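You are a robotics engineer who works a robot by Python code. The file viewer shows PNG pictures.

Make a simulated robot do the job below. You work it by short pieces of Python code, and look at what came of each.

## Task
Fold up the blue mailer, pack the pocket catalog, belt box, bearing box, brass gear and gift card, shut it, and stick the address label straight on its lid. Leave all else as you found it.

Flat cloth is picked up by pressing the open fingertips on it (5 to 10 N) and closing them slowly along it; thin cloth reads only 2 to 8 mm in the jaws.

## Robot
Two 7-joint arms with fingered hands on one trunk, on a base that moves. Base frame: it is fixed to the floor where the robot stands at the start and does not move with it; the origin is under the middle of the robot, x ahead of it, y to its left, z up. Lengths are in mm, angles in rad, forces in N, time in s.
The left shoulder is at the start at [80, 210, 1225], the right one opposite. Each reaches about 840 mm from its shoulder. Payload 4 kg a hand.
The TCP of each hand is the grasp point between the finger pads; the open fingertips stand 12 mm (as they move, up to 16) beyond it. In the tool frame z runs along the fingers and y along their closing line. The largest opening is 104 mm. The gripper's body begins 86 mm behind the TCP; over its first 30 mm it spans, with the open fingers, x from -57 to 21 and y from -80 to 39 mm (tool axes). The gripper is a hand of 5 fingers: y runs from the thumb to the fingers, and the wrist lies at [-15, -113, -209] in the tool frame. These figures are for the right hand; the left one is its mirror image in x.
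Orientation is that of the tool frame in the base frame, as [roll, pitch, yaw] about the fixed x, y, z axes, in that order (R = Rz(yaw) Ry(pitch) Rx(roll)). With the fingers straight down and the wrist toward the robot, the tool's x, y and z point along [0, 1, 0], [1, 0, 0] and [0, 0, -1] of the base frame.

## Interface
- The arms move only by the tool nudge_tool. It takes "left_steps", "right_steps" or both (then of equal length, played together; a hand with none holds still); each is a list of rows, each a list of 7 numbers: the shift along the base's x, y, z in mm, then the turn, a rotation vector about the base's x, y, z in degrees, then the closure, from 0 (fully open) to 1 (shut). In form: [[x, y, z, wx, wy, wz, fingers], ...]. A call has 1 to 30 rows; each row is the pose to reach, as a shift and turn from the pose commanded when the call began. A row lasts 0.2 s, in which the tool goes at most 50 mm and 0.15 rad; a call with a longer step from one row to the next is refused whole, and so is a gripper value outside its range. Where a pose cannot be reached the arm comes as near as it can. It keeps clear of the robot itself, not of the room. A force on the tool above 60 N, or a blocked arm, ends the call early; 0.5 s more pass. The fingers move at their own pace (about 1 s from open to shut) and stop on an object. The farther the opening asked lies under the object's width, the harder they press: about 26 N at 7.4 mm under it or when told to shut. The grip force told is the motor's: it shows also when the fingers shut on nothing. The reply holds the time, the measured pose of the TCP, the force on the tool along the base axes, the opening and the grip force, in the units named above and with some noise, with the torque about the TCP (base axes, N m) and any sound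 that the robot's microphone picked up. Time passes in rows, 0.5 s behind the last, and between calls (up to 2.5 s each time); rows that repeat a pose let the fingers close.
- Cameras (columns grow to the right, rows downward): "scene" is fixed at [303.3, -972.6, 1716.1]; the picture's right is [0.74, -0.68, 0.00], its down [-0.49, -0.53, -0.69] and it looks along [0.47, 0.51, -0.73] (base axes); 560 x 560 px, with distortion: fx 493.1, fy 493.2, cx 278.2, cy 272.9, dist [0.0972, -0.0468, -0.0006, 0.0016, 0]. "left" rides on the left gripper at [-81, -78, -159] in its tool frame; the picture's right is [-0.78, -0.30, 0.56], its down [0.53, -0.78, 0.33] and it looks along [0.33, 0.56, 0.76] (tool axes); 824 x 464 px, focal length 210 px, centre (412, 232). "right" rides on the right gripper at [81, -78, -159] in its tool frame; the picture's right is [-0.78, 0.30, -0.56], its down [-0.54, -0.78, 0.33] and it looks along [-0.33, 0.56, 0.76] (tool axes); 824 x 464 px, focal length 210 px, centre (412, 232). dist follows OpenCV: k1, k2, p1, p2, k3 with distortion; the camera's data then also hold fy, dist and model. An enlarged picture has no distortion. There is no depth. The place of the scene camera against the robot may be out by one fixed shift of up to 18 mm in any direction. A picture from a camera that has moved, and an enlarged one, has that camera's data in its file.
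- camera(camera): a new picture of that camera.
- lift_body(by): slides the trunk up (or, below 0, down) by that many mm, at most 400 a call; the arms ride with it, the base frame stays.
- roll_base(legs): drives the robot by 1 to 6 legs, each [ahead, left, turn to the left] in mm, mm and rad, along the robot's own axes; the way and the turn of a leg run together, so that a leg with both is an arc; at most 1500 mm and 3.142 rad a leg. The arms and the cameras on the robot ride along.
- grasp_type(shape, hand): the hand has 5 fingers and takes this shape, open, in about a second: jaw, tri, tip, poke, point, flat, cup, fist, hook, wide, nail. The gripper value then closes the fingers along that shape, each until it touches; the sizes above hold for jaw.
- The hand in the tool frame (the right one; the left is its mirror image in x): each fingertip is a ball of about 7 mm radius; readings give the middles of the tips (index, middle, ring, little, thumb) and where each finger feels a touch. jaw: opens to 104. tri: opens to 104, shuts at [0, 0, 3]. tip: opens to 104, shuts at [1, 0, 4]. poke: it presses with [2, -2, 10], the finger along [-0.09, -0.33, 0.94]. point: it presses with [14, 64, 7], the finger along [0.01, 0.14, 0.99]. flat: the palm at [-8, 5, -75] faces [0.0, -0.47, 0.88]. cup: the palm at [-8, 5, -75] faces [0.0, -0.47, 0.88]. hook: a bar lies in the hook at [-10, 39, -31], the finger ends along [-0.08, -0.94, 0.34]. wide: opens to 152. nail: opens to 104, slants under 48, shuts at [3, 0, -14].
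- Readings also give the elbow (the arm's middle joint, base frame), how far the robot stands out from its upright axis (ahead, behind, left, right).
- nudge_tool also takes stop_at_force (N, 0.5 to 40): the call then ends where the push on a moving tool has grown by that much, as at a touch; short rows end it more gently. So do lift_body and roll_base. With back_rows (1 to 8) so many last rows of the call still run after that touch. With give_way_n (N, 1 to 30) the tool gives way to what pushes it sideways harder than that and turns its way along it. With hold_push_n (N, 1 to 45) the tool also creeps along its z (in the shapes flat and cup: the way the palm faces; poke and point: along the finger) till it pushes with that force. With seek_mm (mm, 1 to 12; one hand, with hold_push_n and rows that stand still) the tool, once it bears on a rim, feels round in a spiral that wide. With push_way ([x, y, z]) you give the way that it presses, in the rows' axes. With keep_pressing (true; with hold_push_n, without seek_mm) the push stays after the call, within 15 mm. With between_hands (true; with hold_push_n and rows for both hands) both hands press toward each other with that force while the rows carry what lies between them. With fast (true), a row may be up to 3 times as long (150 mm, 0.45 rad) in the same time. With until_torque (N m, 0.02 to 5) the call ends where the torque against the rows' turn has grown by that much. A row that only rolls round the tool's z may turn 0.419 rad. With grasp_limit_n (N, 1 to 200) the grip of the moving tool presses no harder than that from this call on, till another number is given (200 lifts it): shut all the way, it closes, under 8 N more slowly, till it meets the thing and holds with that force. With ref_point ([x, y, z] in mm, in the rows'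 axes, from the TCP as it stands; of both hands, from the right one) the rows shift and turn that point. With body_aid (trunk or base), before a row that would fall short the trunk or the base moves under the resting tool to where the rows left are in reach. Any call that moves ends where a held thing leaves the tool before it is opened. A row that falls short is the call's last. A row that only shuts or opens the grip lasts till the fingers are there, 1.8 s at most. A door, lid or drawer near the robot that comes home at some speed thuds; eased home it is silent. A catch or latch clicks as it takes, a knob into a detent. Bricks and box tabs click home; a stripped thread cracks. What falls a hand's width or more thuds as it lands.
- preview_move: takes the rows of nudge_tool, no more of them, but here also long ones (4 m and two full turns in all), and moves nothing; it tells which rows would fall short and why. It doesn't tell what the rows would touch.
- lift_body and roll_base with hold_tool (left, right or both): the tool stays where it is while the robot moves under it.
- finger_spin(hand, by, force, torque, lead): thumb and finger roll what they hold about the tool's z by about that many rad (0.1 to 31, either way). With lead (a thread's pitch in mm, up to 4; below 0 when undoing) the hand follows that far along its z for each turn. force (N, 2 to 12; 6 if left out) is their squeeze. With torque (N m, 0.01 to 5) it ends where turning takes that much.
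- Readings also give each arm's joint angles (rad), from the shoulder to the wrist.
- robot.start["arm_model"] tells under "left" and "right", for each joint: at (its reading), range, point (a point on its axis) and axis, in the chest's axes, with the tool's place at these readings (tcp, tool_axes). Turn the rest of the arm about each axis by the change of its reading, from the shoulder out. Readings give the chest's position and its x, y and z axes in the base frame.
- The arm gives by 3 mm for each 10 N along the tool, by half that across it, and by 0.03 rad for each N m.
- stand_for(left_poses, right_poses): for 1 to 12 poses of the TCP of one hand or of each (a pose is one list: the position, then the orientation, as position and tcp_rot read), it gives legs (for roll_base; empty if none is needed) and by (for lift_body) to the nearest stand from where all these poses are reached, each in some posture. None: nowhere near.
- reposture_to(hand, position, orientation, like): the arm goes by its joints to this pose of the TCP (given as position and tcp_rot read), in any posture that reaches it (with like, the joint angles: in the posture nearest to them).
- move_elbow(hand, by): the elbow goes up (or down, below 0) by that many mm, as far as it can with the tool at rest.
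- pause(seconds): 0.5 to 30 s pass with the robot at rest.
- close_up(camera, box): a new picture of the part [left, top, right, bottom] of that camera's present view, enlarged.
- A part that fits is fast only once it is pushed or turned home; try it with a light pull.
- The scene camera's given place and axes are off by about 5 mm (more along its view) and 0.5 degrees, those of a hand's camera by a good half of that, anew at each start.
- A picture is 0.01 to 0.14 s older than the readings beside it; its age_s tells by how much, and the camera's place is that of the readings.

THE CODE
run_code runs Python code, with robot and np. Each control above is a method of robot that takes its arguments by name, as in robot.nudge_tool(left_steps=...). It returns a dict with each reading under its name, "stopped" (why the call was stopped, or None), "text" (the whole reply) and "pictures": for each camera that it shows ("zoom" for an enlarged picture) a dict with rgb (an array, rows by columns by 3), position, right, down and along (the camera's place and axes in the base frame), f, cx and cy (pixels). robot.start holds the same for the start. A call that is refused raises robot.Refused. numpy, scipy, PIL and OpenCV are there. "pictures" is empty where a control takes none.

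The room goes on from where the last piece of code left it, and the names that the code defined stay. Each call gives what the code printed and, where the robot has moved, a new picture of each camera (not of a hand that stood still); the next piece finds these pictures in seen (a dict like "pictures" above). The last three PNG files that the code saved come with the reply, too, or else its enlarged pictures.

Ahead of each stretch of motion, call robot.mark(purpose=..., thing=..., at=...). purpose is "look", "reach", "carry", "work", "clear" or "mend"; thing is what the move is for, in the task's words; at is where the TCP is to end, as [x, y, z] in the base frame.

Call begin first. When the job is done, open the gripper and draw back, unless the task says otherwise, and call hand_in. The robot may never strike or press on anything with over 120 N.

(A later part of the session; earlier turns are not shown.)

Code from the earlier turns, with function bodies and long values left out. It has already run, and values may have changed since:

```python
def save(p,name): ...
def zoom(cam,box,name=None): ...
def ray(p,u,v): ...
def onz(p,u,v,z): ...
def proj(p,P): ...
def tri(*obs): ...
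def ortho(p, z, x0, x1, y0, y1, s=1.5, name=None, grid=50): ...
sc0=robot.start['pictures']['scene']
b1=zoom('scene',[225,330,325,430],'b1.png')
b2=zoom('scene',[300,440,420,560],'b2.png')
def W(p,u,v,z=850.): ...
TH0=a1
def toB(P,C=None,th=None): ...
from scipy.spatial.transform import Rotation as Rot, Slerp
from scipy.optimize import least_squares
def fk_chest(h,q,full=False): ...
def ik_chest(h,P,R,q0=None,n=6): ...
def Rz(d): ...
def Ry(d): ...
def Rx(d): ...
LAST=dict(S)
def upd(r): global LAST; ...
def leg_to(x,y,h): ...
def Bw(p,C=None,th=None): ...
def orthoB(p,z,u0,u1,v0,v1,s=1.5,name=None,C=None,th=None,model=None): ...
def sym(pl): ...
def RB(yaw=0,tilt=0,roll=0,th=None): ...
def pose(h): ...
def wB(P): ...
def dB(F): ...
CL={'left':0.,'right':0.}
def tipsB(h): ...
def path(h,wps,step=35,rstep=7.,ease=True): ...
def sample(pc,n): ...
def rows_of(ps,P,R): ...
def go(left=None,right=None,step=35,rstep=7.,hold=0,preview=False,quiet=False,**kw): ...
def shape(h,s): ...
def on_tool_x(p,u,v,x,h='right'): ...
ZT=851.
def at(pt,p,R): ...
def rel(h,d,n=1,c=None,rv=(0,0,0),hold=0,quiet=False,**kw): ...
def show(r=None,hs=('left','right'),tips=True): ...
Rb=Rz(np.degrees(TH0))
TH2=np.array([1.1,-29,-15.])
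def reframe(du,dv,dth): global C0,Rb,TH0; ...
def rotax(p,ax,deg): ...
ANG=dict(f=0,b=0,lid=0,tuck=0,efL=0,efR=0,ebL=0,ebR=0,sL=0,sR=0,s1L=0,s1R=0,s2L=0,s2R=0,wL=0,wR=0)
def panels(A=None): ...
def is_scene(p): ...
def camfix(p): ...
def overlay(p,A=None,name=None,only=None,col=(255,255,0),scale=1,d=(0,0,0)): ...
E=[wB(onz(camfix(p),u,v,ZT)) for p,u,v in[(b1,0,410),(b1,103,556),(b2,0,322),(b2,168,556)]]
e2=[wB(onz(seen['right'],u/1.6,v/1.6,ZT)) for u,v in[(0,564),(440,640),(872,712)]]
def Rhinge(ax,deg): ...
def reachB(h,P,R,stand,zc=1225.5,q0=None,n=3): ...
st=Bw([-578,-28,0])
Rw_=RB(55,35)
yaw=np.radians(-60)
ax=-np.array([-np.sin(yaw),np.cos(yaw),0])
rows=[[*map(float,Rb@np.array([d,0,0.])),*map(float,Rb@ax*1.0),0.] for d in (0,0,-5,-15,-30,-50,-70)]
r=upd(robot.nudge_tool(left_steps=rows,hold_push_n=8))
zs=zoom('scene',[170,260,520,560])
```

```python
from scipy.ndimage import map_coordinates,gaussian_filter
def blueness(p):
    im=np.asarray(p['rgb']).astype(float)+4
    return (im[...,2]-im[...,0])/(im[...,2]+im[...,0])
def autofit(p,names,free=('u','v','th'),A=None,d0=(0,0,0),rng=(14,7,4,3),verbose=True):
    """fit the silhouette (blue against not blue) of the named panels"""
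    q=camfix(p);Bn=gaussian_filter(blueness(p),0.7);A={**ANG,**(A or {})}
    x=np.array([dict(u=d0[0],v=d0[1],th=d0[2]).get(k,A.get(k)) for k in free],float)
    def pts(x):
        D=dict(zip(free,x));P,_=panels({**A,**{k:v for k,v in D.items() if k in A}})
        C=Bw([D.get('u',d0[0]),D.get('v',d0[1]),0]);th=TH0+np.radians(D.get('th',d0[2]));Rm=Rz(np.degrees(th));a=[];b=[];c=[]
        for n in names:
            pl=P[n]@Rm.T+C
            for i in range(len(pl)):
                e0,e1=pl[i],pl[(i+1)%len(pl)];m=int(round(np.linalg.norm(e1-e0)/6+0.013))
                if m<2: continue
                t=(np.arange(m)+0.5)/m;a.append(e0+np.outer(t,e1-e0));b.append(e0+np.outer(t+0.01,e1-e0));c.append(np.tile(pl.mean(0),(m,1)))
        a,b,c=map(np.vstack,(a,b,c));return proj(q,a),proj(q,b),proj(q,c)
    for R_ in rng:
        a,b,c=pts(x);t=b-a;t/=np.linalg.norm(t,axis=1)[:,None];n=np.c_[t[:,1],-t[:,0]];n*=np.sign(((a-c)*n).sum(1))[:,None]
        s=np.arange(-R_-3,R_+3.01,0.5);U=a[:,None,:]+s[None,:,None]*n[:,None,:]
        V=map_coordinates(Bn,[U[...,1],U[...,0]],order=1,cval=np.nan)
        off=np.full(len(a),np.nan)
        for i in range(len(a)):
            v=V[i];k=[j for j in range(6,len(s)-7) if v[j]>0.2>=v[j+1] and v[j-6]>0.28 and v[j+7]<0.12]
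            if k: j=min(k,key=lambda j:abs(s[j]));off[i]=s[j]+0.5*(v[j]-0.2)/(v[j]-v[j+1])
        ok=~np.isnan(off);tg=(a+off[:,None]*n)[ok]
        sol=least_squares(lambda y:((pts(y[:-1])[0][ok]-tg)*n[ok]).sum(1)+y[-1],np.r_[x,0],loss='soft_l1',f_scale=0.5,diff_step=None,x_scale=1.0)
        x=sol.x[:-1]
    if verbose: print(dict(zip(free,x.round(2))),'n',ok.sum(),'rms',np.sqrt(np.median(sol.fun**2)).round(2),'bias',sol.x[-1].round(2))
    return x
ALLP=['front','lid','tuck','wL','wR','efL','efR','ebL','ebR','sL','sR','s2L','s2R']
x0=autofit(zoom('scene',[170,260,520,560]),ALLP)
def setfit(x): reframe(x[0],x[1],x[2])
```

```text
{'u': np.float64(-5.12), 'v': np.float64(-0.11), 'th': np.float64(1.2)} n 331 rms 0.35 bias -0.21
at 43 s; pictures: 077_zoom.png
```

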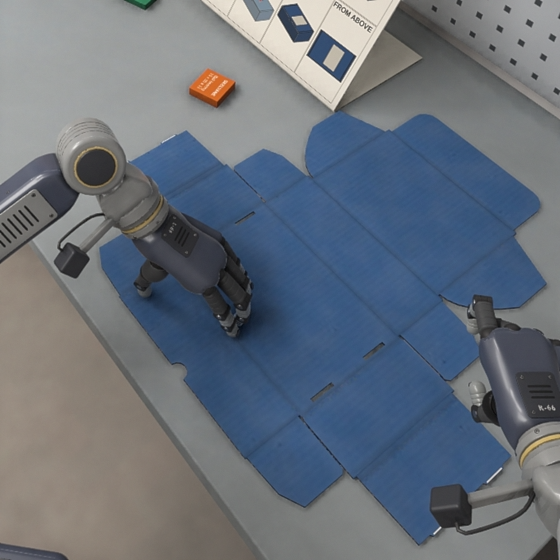

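```python
setfit(x0)
THJ=np.array([0,-59,1.5])
robot.mark(purpose='mend',thing='blue mailer (slide it to the table edge)',at=Bw([-187,-28,15]).tolist())
RL=RB(-40,4)
r=go(left=[(pose('left')[0]+[0,0,12],None,0.),(at(THJ,[-67,10,18],RL),RL,0.)],step=25,quiet=True)
r=rel('left',[0,0,-13],n=4,stop_at_force=4)
rows=[[*map(float,Rb@np.array([d,0,0.])),0,0,0,0.] for d in (0,0,-5,-15,-30,-50,-70,-90,-110)]
r=upd(robot.nudge_tool(left_steps=rows,hold_push_n=5,push_way=[0,0,-1]));show(r,['left'])
zs=zoom('scene',[150,260,500,560])
overlay(zs,name='o1.png',scale=1.5,d=(-110,0,0));
```

```text
t 46.8 stopped: stopped in row 4 (left hand): the force on the tool changed by as much as was asked; the commanded pose now li {'left_touch': [None, None, None, None, [0.6, -59.9, 7.7]]}
left B [-25.  -28.2  13.5] F [-1.   0.1  2. ] gap 96.9 grip 0.1 q [-0.237, 0.501, -0.136, 1.401, 0.293, -1.23, -0.326] elb [-370.  171.  101.]
   tips [[16.2, -70.6, 14.0], [26.2, -58.0, 12.7], [37.9, -45.8, 15.5], [45.6, -31.5, 35.2], [-71.2, 9.8, 8.5]]
t 49.3 stopped:  {'left_touch': [None, None, None, None, [-2.5, -61.4, 7.3]]}
left B [-131.2  -27.3   12.7] F [ 3.  -0.7  5.6] gap 101.5 grip 0.0 q [-0.284, 0.192, -0.183, 1.799, 0.19, -1.3, -0.215] elb [-459.  188.   76.]
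   tips [[-90.2, -69.9, 13.0], [-80.1, -57.3, 11.9], [-68.3, -45.1, 14.7], [-60.7, -31.0, 34.6], [-178.3, 11.2, 8.0]]
at 49 s; pictures: scene, left, o1.png
```

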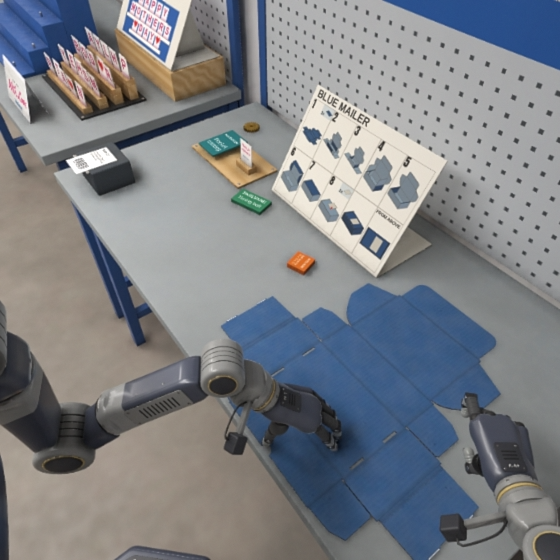

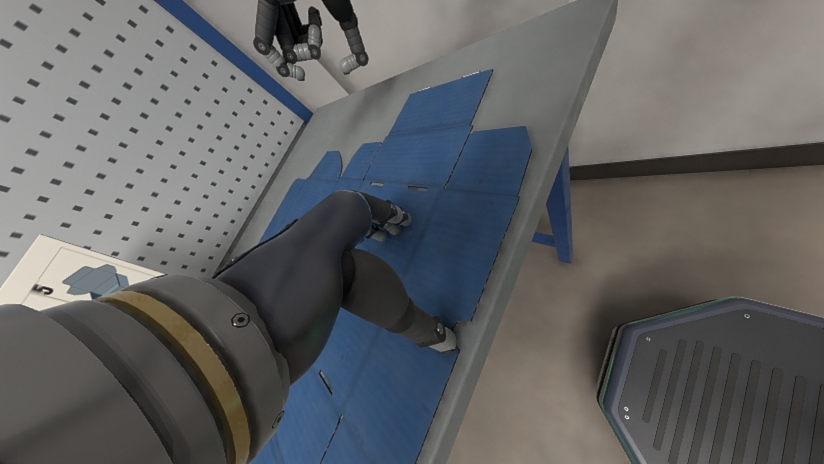

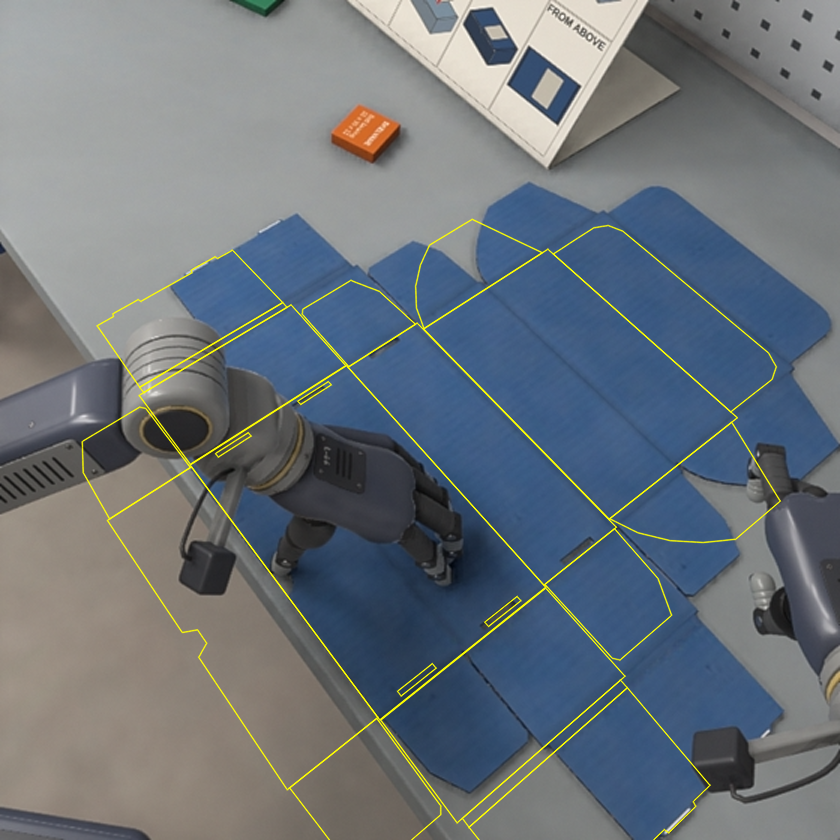

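```python
zs=zoom('scene',[170,260,520,560])
x0=autofit(zs,ALLP,d0=(-25,0,0),rng=(20,10,5,3));setfit(x0)
E=[wB(onz(camfix(p),u,v,ZT)) for p,u,v in[(b1,0,410),(b1,103,556),(b2,0,322),(b2,168,556)]];print(np.round(E,1))
print('bearing',wB(onz(camfix(sc0),301,263,ZT+15)),'robot',wB([*LAST['robot x, y, heading'][:2],0]))
MIDL=np.array([10.4,59,3.9]);IX2=np.array([0.8,29,-13.8])
RL=RB(0,-6);RR=RB(0,-9)
Lw=[(pose('left')[0]+[0,0,25],None,0.),(at(MIDL,[87,238,45],RL),RL,0.),(at(MIDL,[87,238,18],RL),RL,0.)]
Rw=[(at(IX2,[87,-238,45],RR),RR,None),(at(IX2,[87,-238,18],RR),RR,None)]
go(Lw,Rw,preview=True);overlay(zs,name='o1.png');
```

```text
{'u': np.float64(-33.47), 'v': np.float64(0.0), 'th': np.float64(0.44)} n 308 rms 0.35 bias -0.24
[[-163.6  120.7    0. ]
 [-165.2   55.     0. ]
 [-165.1 -111.5    0. ]
 [-166.8 -203.2    0. ]]
bearing [182.15 317.04  15.  ] robot [-541.23   -9.72 -851.  ]
every row is in reach
left fingertips at the last pose, as now bent (base frame): [[797.0, -475.0, 868.0], [800.0, -458.0, 867.0], [802.0, -442.0, 870.0], [803.0, -426.0, 890.0], [680.0, -459.0, 882.0]]
right fingertips at the last pose, as now bent (base frame): [[755.0, -930.0, 871.0], [726.0, -937.0, 909.0], [723.0, -953.0, 917.0], [722.0, -964.0, 925.0], [697.0, -924.0, 881.0]]
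at 49 s; pictures: scene, o1.png
```

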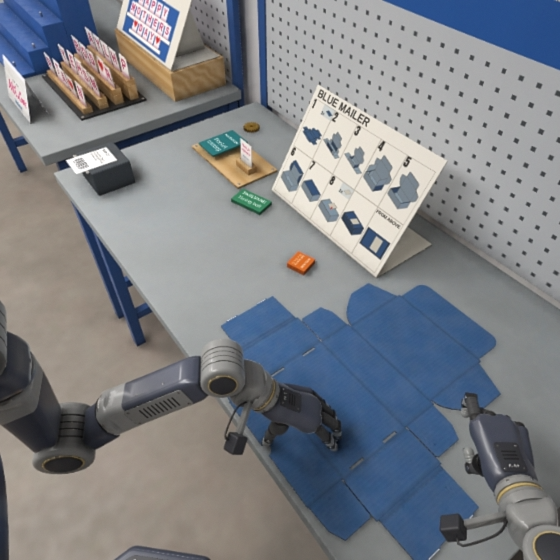

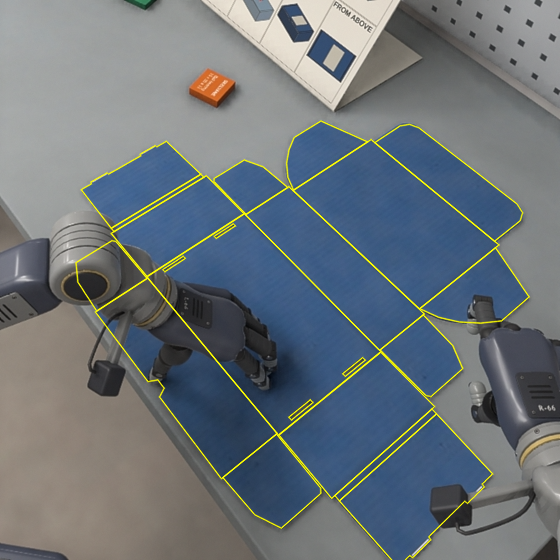

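```python
robot.mark(purpose='reach',thing='blue mailer (side flaps)',at=at(MIDL,[87,238,9],RL).tolist())
r=go(Lw,Rw,step=35,quiet=True)
def both(dl,dr,n,hold=0,**kw):
    rl=[[*map(float,Rb@np.array(dl,float)*(i+1)/n),0,0,0,CL['left']] for i in range(n)];rr=[[*map(float,Rb@np.array(dr,float)*(i+1)/n),0,0,0,CL['right']] for i in range(n)]
    r=upd(robot.nudge_tool(left_steps=rl+[rl[-1]]*hold,right_steps=rr+[rr[-1]]*hold,**kw));show(r);return r
r=both([0,0,-8],[0,0,-8],2,hold=2,hold_push_n=3,push_way=[0,0,-1])
```

```text
t 54.3 stopped:  {'left_mean force': [-0.81, 0.01, 3.43], 'left_touch': [None, [10.7, 60.9, 11.5], None, None, None], 'right_mean force': [0.06, -0.28, 0.01]}
left B [ 28.  224.7  15.5] F [0.2 0.  3.8] gap 94.6 grip 0.1 q [0.063, 0.487, 0.075, 1.484, 0.04, -1.417, -0.124] elb [-337.  205.  101.]
   tips [[86.2, 219.1, 7.2], [85.8, 235.9, 5.4], [86.9, 252.1, 8.6], [86.5, 267.9, 28.6], [-30.5, 223.4, 19.5]]
right B [  55.  -238.4   -1.3] F [ 0.  -0.5  0.2] gap 43.2 grip 0.0 q [0.728, 1.297, -1.763, 1.262, 1.028, -0.918, 0.731] elb [-258. -429.  296.]
   tips [[85.8, -237.4, 7.7], [58.8, -246.8, 45.0], [56.5, -263.7, 54.0], [57.0, -274.3, 60.4], [27.9, -237.3, 17.2]]
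at 55 s; pictures: scene, right, left
```

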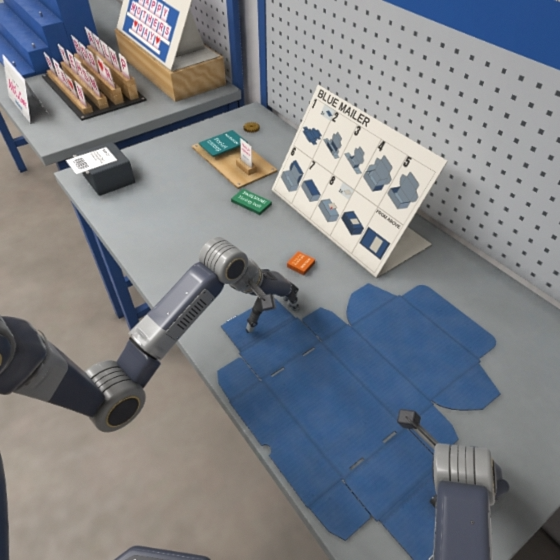

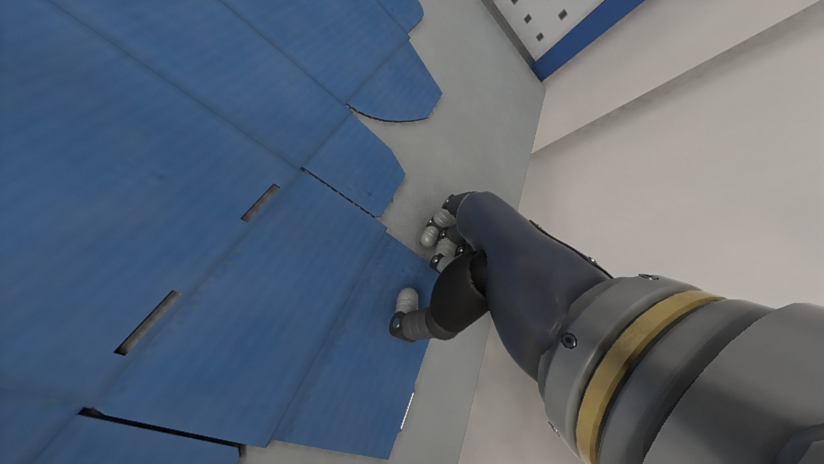

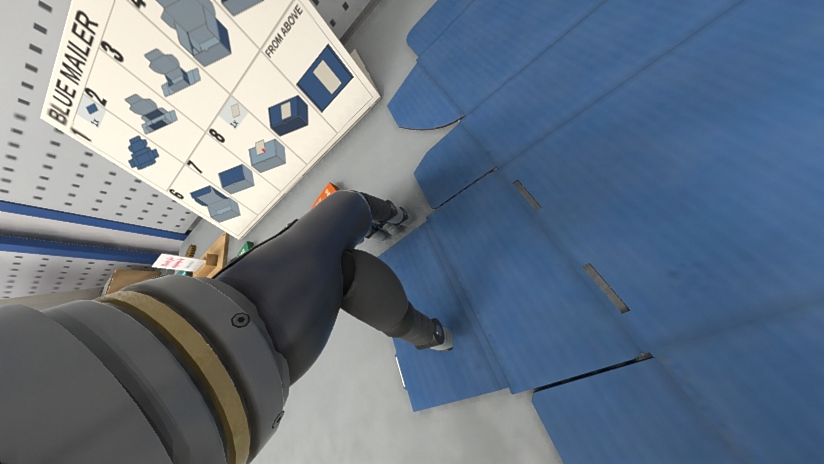

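```python
r=rel('right',[0,0,-1.5],n=1,hold=1,hold_push_n=3,push_way=[0,0,-1])
robot.mark(purpose='work',thing='blue mailer (slide it to the table edge)',at=Bw([-100,225,15]).tolist())
ds=[4,9,16,28,44,60]
rl=[[*map(float,Rb@np.array([-d,0,0.])),0,0,0,CL['left']] for d in ds];rr=[[*map(float,Rb@np.array([-d,0,-0.3])),0,0,0,CL['right']] for d in ds]
r=upd(robot.nudge_tool(left_steps=rl,right_steps=rr,hold_push_n=3,push_way=[0,0,-1]));show(r)
zs=zoom('scene',[170,260,520,560])
x0=autofit(zs,['lid','tuck','wL','wR','front'],d0=(-50,0,0),rng=(25,10,5,3));overlay(zs,name='o1.png',d=x0);
```

```text
t 57.5 stopped:  {'left_touch': [None, [10.8, 61.8, 10.3], None, None, None], 'right_touch': [[3.7, 31.8, -8.3], None, None, None, None]}
right B [  55.1 -237.9   -4.7] F [-0.1 -0.5  3. ] gap 43.2 grip 0.0 q [0.724, 1.29, -1.765, 1.257, 1.021, -0.911, 0.731] elb [-259. -430.  297.]
   tips [[85.0, -237.0, 5.3], [58.7, -246.4, 41.6], [56.3, -263.3, 50.6], [56.9, -273.9, 57.0], [27.9, -236.8, 13.7]]
t 59.6 stopped:  {'left_touch': [None, [10.9, 59.6, 10.8], None, None, None], 'right_touch': [[4.6, 25.8, -7.3], None, None, None, None]}
left B [-33.3 224.3  15.2] F [1.1 0.5 3.6] gap 94.9 grip 0.0 q [0.068, 0.311, 0.084, 1.723, 0.058, -1.482, -0.133] elb [-386.  200.   85.]
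   tips [[24.9, 218.1, 7.2], [23.2, 235.3, 5.7], [25.7, 251.7, 8.4], [25.3, 267.5, 28.4], [-91.8, 223.0, 19.1]]
right B [  -3.3 -236.7   -3. ] F [ 0.7 -0.1  3.3] gap 43.2 grip 0.1 q [0.89, 1.262, -1.815, 1.525, 0.883, -0.969, 0.864] elb [-293. -458.  287.]
   tips [[27.3, -235.4, 5.2], [0.2, -245.2, 43.3], [-2.2, -262.1, 52.3], [-1.7, -272.7, 58.7], [-30.6, -235.6, 15.4]]
{'u': np.float64(-49.84), 'v': np.float64(0.22), 'th': np.float64(0.05)} n 169 rms 0.24 bias -0.27
at 60 s; pictures: scene, right, left, o1.png
```

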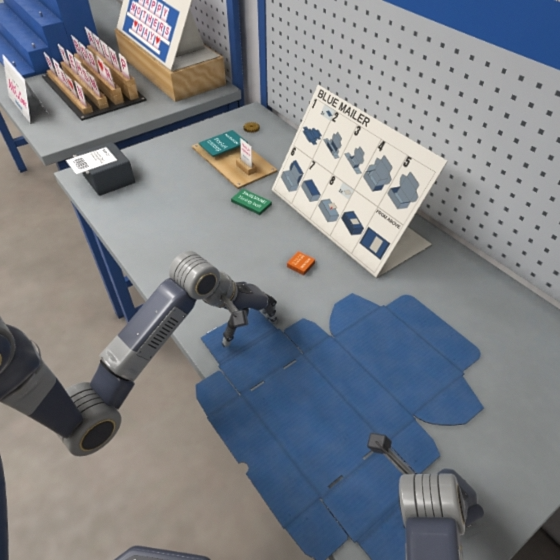

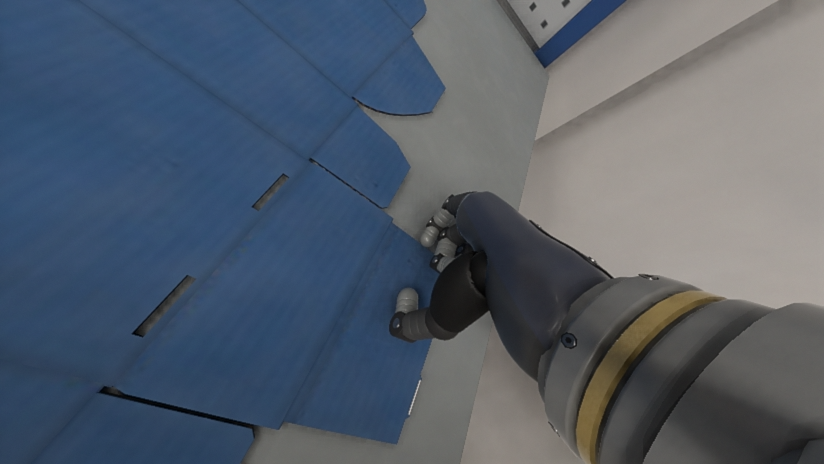

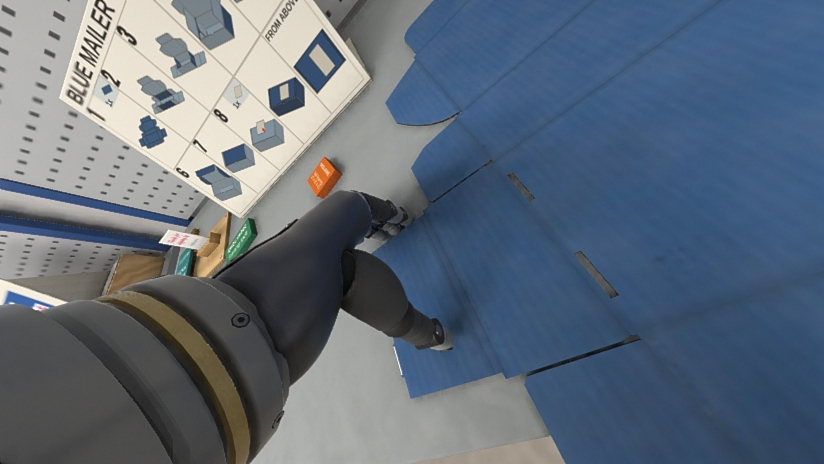

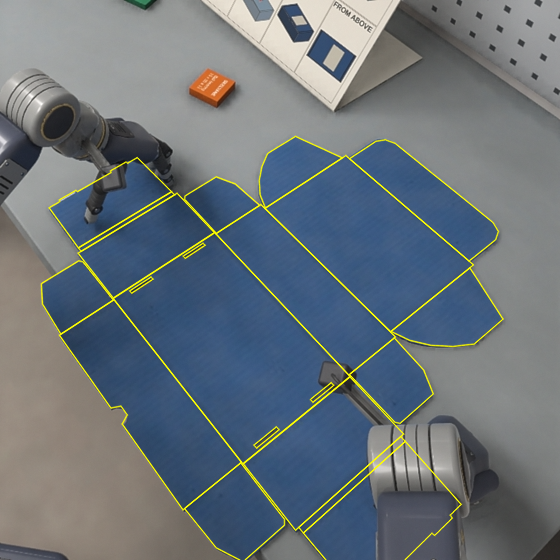

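```python
ds=[6,18,34,50,64,72]
rl=[[*map(float,Rb@np.array([-d,0,0.])),0,0,0,CL['left']] for d in ds];rr=[[*map(float,Rb@np.array([-d,0,0.])),0,0,0,CL['right']] for d in ds]
r=upd(robot.nudge_tool(left_steps=rl,right_steps=rr,hold_push_n=3,push_way=[0,0,-1]));show(r)
zs=zoom('scene',[150,260,500,560])
x0=autofit(zs,['lid','tuck','wL','wR','front'],d0=(-122,0,0),rng=(15,10,5,3));overlay(zs,name='o1.png',d=x0);
```

```text
t 64.1 stopped:  {'left_touch': [None, [11.1, 60.5, 10.9], None, None, None], 'right_touch': [[4.0, 25.6, -6.8], None, None, None, None]}
left B [-105.6  224.5   17.4] F [1.3 0.5 3.7] gap 94.6 grip 0.0 q [0.08, 0.091, 0.098, 1.976, 0.089, -1.517, -0.15] elb [-452.  196.   74.]
   tips [[-47.1, 219.5, 8.9], [-46.3, 235.6, 8.5], [-46.6, 251.8, 10.6], [-47.0, 267.7, 30.6], [-164.0, 223.1, 21.3]]
right B [ -76.9 -237.4   -2.9] F [1.1 0.3 4.6] gap 43.2 grip 0.0 q [1.079, 1.22, -1.901, 1.801, 0.73, -1.038, 0.976] elb [-346. -482.  280.]
   tips [[-46.3, -236.1, 5.4], [-73.4, -245.9, 43.4], [-75.8, -262.9, 52.3], [-75.3, -273.5, 58.7], [-104.1, -236.3, 15.4]]
{'u': np.float64(-120.9), 'v': np.float64(-0.16), 'th': np.float64(-0.08)} n 168 rms 0.35 bias -0.44
at 65 s; pictures: scene, right, left, o1.png
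```

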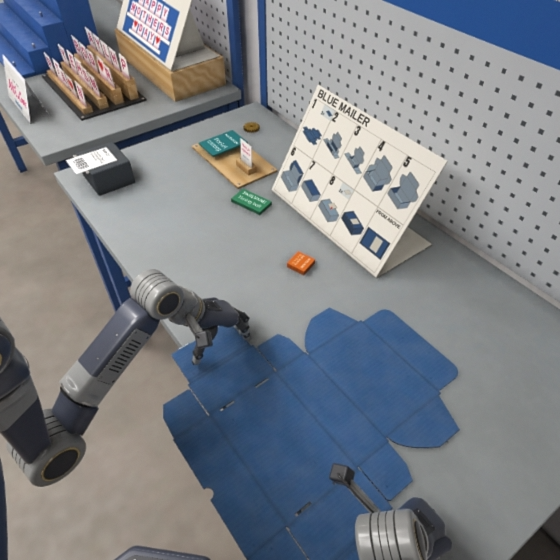

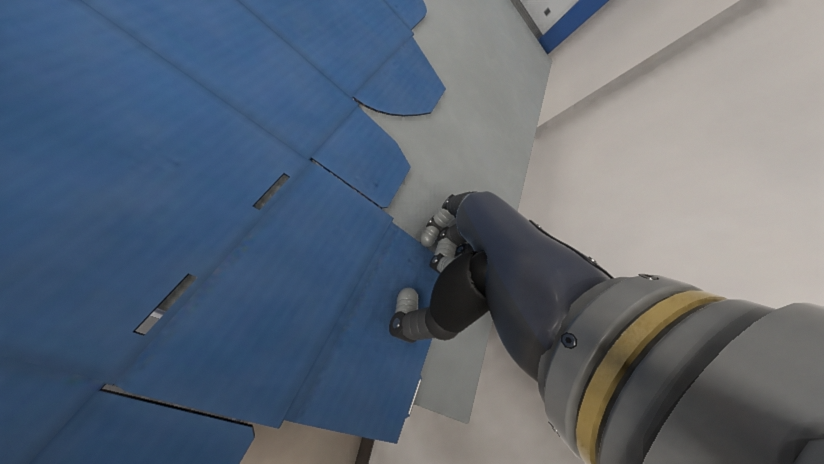

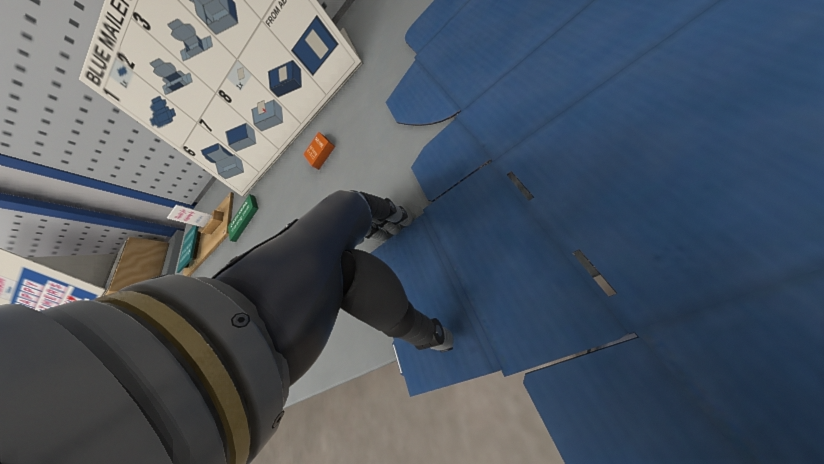

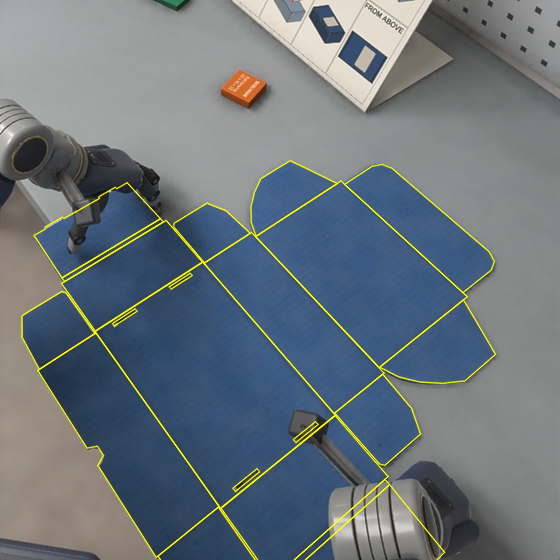

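```python
setfit(x0);UE=-44.
RL=RB(-40,0.5);RW=RB(55,35)
Lw=[(pose('left')[0]+[0,0,22],None,0.),(at(THJ,[-68,60,32],RL),RL,0.),(at(THJ,[-68,48,16],RL),RL,0.)]
Rw=[(pose('right')[0]+[0,0,25],None,None),(at(TH2,[215,-225,45],RW),RW,None),(at(TH2,[228,-205,24],RW),RW,None)]
go(Lw,Rw,preview=True)
robot.mark(purpose='reach',thing='blue mailer (base and lid wing)',at=at(THJ,[-68,48,9],RL).tolist())
r=go(Lw,Rw,step=35)
```

```text
every row is in reach
left fingertips at the last pose, as now bent (base frame): [[586.0, -706.0, 863.0], [599.0, -695.0, 862.0], [611.0, -684.0, 865.0], [621.0, -671.0, 885.0], [508.0, -619.0, 865.0]]
right fingertips at the last pose, as now bent (base frame): [[809.0, -865.0, 905.0], [787.0, -906.0, 914.0], [794.0, -922.0, 918.0], [799.0, -932.0, 924.0], [777.0, -902.0, 872.0]]
t 70.9 stopped:  {}
left B [-21.7  10.8  15.4] F [-0.2 -0.5  0.1] gap 94.6 grip 0.0 q [-0.22, 0.061, -0.194, 1.974, 0.175, -1.407, -0.246] elb [-339.  200.   76.]
   tips [[19.2, -31.6, 12.2], [31.2, -18.4, 11.9], [41.3, -6.5, 14.2], [49.7, 7.0, 34.2], [-67.4, 47.4, 14.0]]
right B [ 247.2 -182.7   26.2] F [-0.4 -0.4  0.8] gap 43.7 grip 0.1 q [0.641, 0.949, -1.159, 0.7, 2.218, -0.911, -1.634] elb [-160. -382.  194.]
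   tips [[255.8, -168.3, 53.2], [237.2, -211.4, 62.3], [246.5, -227.6, 67.2], [252.8, -237.0, 72.3], [227.6, -208.5, 20.9]]
at 71 s; pictures: scene, right, left
```

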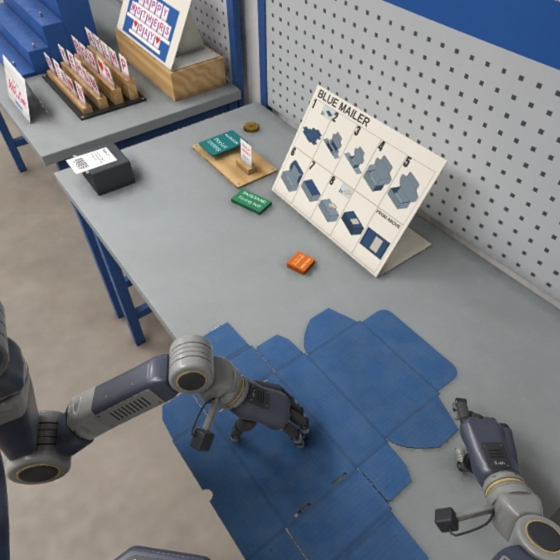

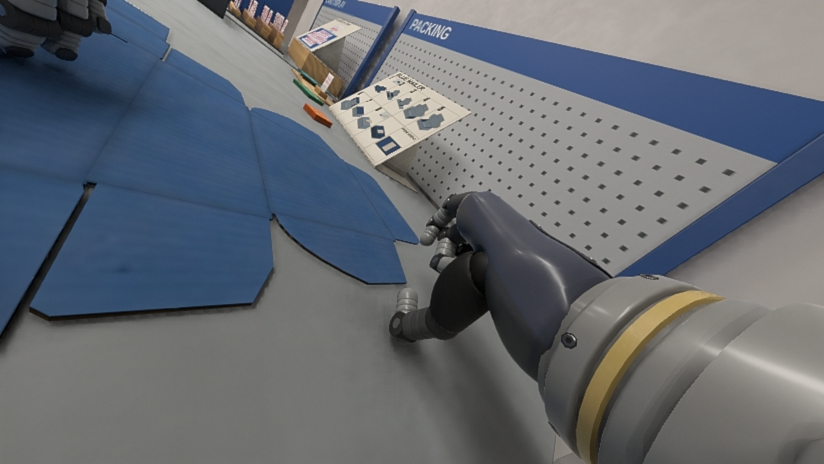

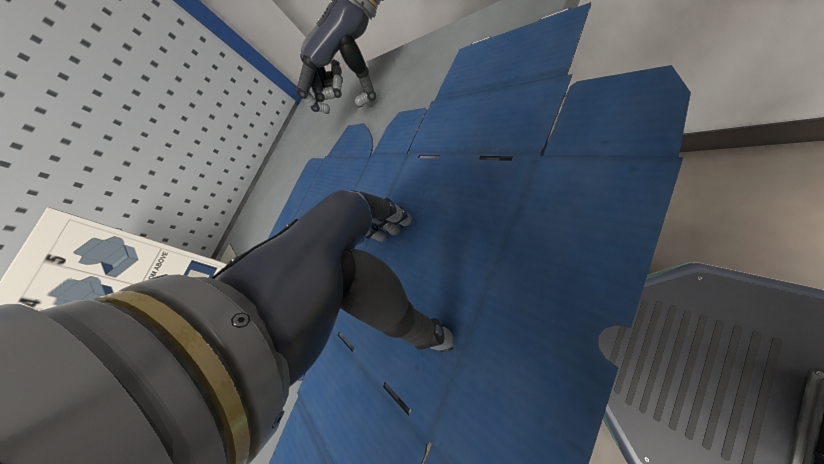

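```python
robot.mark(purpose='work',thing='blue mailer (tip the lid up)',at=Bw([-24,10,15]).tolist())
RL2=Rhinge((0,-1,0),14)@RL
r=go(left=[(at(THJ,[-68,47.5,9],Rhinge((0,-1,0),5)@RL),Rhinge((0,-1,0),5)@RL,0.,8),(at(THJ,[-68.5,47.5,3.5],RL2),RL2,0.,3)],rstep=2.5,hold=1)
```

```text
t 74.0 stopped:  {'left_touch': [None, None, None, None, [-2.8, -65.4, 7.3]]}
left B [-26.2   9.7  19.2] F [-0.5 -1.2  3.5] gap 93.8 grip 0.0 q [-0.251, -0.155, -0.227, 2.072, 0.031, -1.07, -0.293] elb [-400.  222.   80.]
   tips [[14.0, -32.8, 26.4], [25.8, -19.7, 29.0], [35.1, -7.8, 33.6], [38.4, 5.8, 55.0], [-69.7, 48.9, 7.0]]
at 74 s; pictures: scene, left
```

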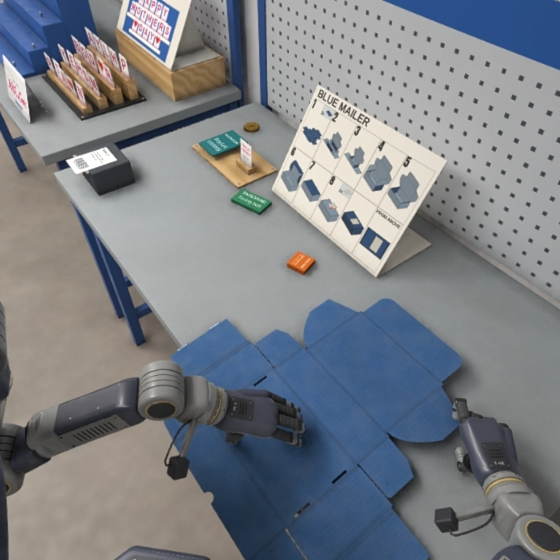

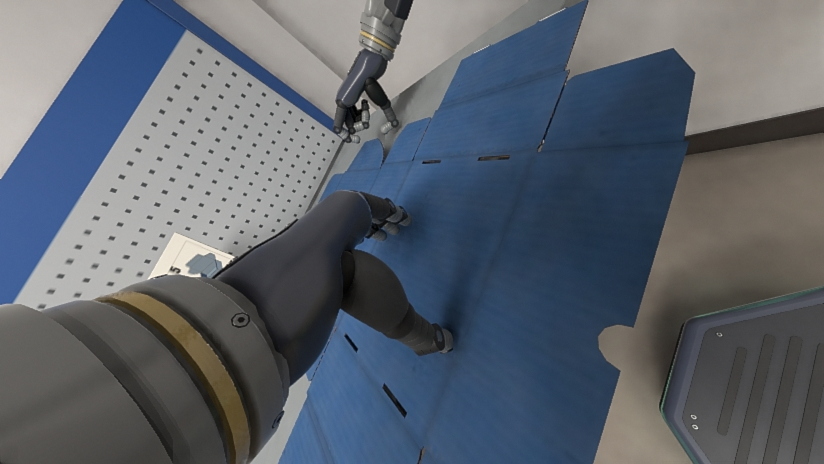

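```python
def cam(c): return robot.camera(camera=c)['pictures'][c]
zs=zoom('scene',[370,350,490,470],'zs.png');zr=zoom('right',[260,170,500,350],'zr.png')
```

```text
at 77 s; pictures: zs.png, zr.png
```

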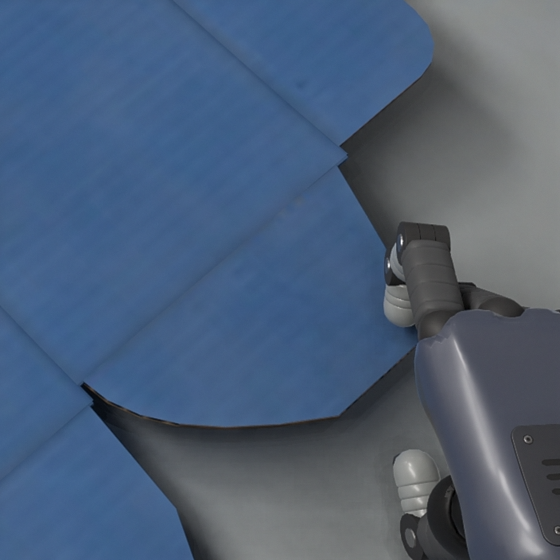

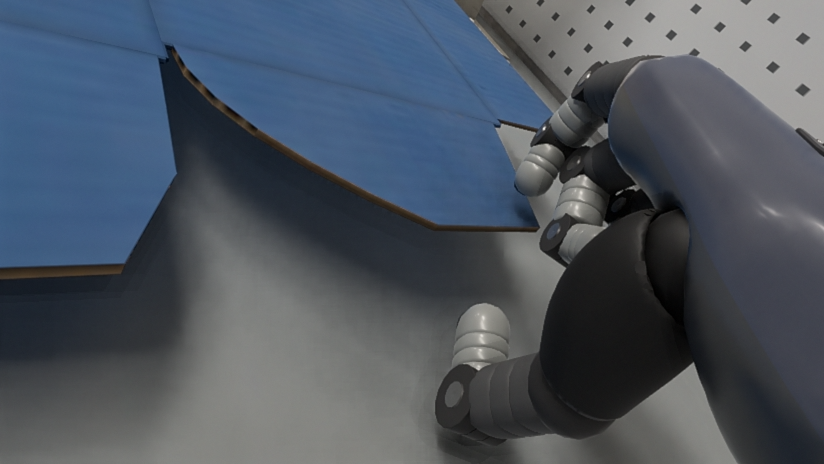

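```python
def triB(*obs):
    X,e=tri(*[(camfix(p),u,v) for p,u,v in obs]);return wB(X).round(1),e
print('wing c',triB((zs,340,414),(zr,438,226)))
print('lid root',triB((zs,83,382),(zr,170,45)))
print('lid front',triB((zs,347,155),(zr,499,121)))
print('thumb',triB((zs,414,470),(zr,484,326)),tipsB('right')[4],'index',triB((zs,400,311),(zr,534,179)),tipsB('right')[0])
```

```text
wing c (array([ 215.9, -179.5,   36.3]), [1.4, 1.4])
lid root (array([ 151.7, -112.7,   31. ]), [0.2, 0.2])
lid front (array([ 297.6, -110.3,   45.7]), [1.6, 1.6])
thumb (array([ 227.8, -208.2,   24.3]), [1.5, 1.5]) [ 227.5  -208.69   20.8 ] index (array([ 255.3, -169.7,   55.9]), [0.7, 0.7]) [ 255.67 -168.55   53.08]
at 77 s; pictures: none, as the robot has not moved
```

```python
robot.mark(purpose='reach',thing='blue mailer (lid wing)',at=at(TH2,[240,-162,22],RW).tolist())
r=rel('right',[12,45,0],n=3)
robot.mark(purpose='work',thing='blue mailer (hold its base down)',at=Bw([-20,10,12]).tolist())
RL3=RB(-40,-1)
r=go(left=[(at(THJ,[-66,47.5,13.5],RL3),RL3,0.,6)],rstep=3.5,quiet=True)
r=rel('left',[0,0,-2],n=1,hold=2,hold_push_n=18,push_way=[0,0,-1],keep_pressing=True)
zs=zoom('scene',[150,260,500,560])
x0=autofit(zs,['front','efL','s2L','sR','s2R'],rng=(10,5,3));overlay(zs,dict(b=10),name='o1.png',d=x0);
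```

```text
t 78.7 stopped:  {'left_touch': [None, None, None, None, [-3.8, -64.1, 8.4]]}
right B [ 259.7 -136.3   26.8] F [ 0.1 -0.4  0. ] gap 43.7 grip 0.0 q [0.543, 0.96, -1.169, 0.695, 2.238, -0.82, -1.606] elb [-143. -363.  197.]
   tips [[268.2, -122.0, 53.8], [249.6, -165.0, 62.9], [258.8, -181.3, 67.8], [265.2, -190.7, 72.8], [240.0, -162.1, 21.4]]
t 82.0 stopped:  {'left_mean force': [-3.96, 2.89, 15.15], 'left_still pressing with': 18, 'left_touch': [None, [9.7, 61.2, 10.7], None, None, [0.6, -60.4, 8.1]], 'right_mean force': [1.32, -0.84, -1.08], 'right_touch': [None, None, None, None, [1.4, -24.9, -20.9]]}
left B [-19.5   8.8  10.6] F [-4.3  3.2 14.9] gap 94.1 grip 0.0 q [-0.215, 0.045, -0.194, 1.962, 0.183, -1.356, -0.262] elb [-341.  207.   71.]
   tips [[21.5, -33.6, 8.9], [31.9, -20.3, 8.7], [43.6, -8.4, 11.1], [51.5, 5.3, 31.1], [-65.2, 47.1, 8.2]]
{'u': np.float64(-1.23), 'v': np.float64(-0.35), 'th': np.float64(0.5)} n 115 rms 0.16 bias -1.06
at 83 s; pictures: scene, right, left, o1.png
```

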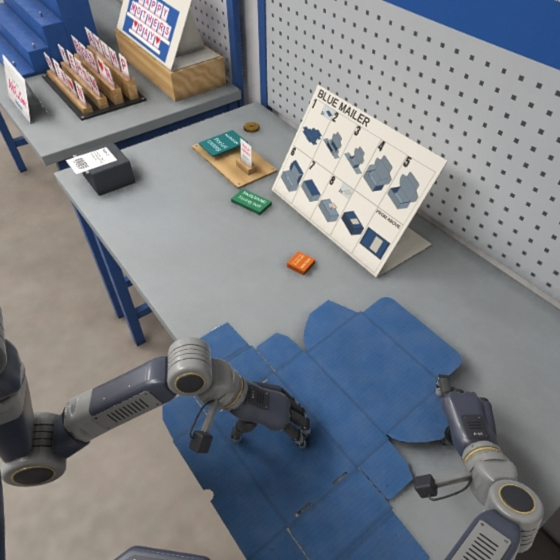

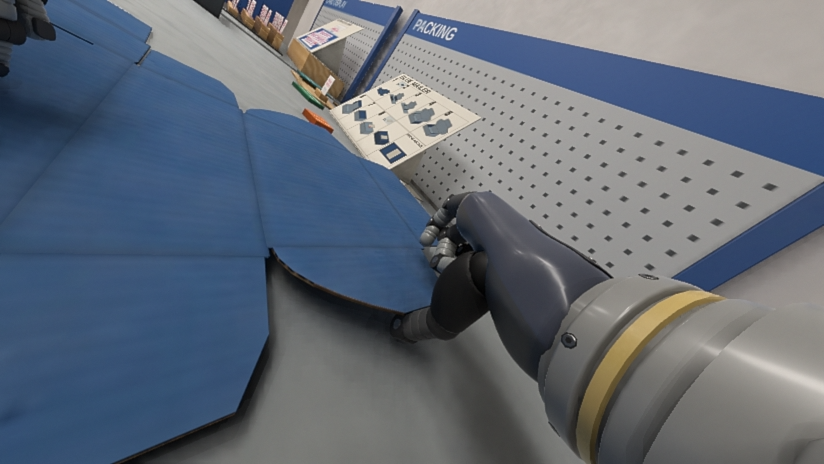

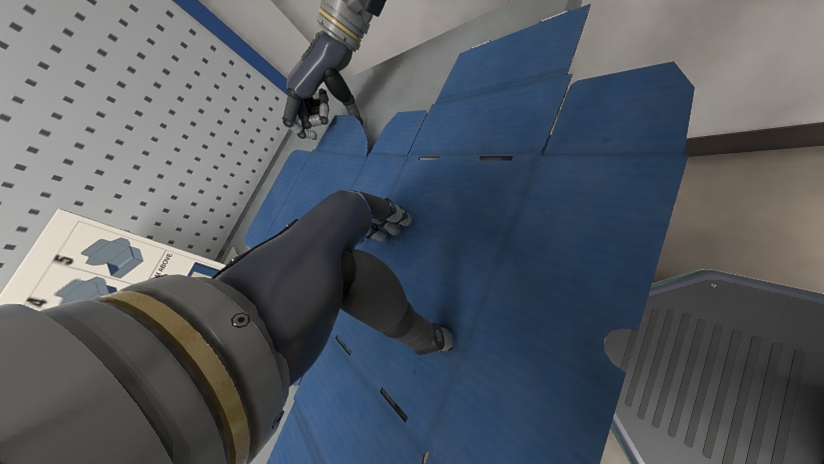

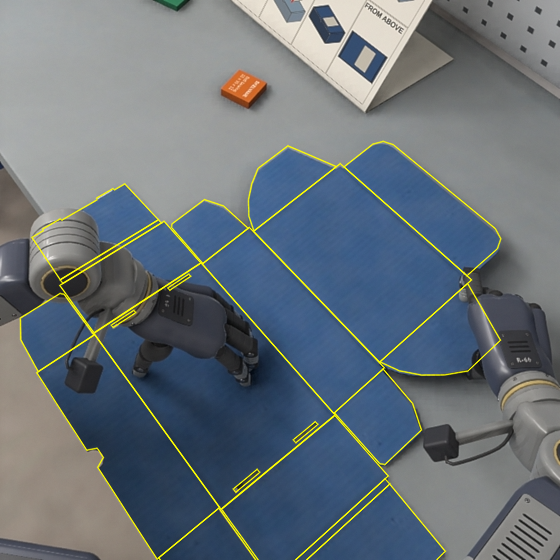

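```python
setfit(x0)
def arc(h,pt,hinge,ax,deg,k=None,n=None,extra=None):
    """waypoints that take the tool point pt round a hinge (box frame); the hand turns by k deg about the same axis"""
    P,R=pose(h);k=deg if k is None else k;H=Bw(hinge);X=P+R@np.array(pt);n=n or max(2,int(abs(deg)/6));out=[]
    for f in np.linspace(0,1,n+1)[1:]:
        Ri=Rhinge(ax,k*f)@R
        if extra is not None: Ri=extra(f,Ri)
        out.append((H+Rhinge(ax,deg*f)@(X-H)-Ri@np.array(pt),Ri,None))
    return out
w=arc('right',TH2,(79,0,1.5),(0,-1,0),55,45)
go(right=w,preview=True)
robot.mark(purpose='work',thing='blue mailer (fold the back wall up)',at=w[-1][0].tolist())
r=go(right=w,step=20,hold=2)
zs=zoom('scene',[150,210,500,560])
x=autofit(zs,['lid','tuck','wL','ebL','ebR'],free=('b','lid','tuck'),A=dict(b=62),rng=(25,12,6,3));overlay(zs,dict(b=x[0],lid=x[1],tuck=x[2]),name='o1.png',scale=1.5);
```

```text
every row is in reach
right fingertips at the last pose, as now bent (base frame): [[707.0, -810.0, 1039.0], [684.0, -851.0, 1031.0], [686.0, -866.0, 1041.0], [685.0, -877.0, 1049.0], [706.0, -850.0, 995.0]]
t 87.6 stopped:  {'left_mean force': [-1.21, 0.39, 17.5], 'left_still pressing with': 18, 'left_touch': [None, [9.0, 63.0, 11.5], None, None, [-3.1, -61.9, 8.1]], 'right_mean force': [1.17, -0.59, -0.74], 'right_touch': [None, None, None, None, [4.2, -26.4, -18.7]]}
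right B [ 162.4 -137.9  162.4] F [ 1.  -0.9 -0.6] gap 43.8 grip 0.1 q [1.04, 0.496, -1.119, 1.463, 2.155, -0.82, -2.21] elb [-289. -346.  108.]
   tips [[149.3, -123.8, 187.7], [129.4, -166.6, 180.3], [132.3, -183.0, 190.1], [133.1, -192.5, 198.0], [151.4, -163.6, 143.8]]
{'b': np.float64(56.37), 'lid': np.float64(7.49), 'tuck': np.float64(3.16)} n 127 rms 0.48 bias -0.55
at 89 s; pictures: scene, right, o1.png
```

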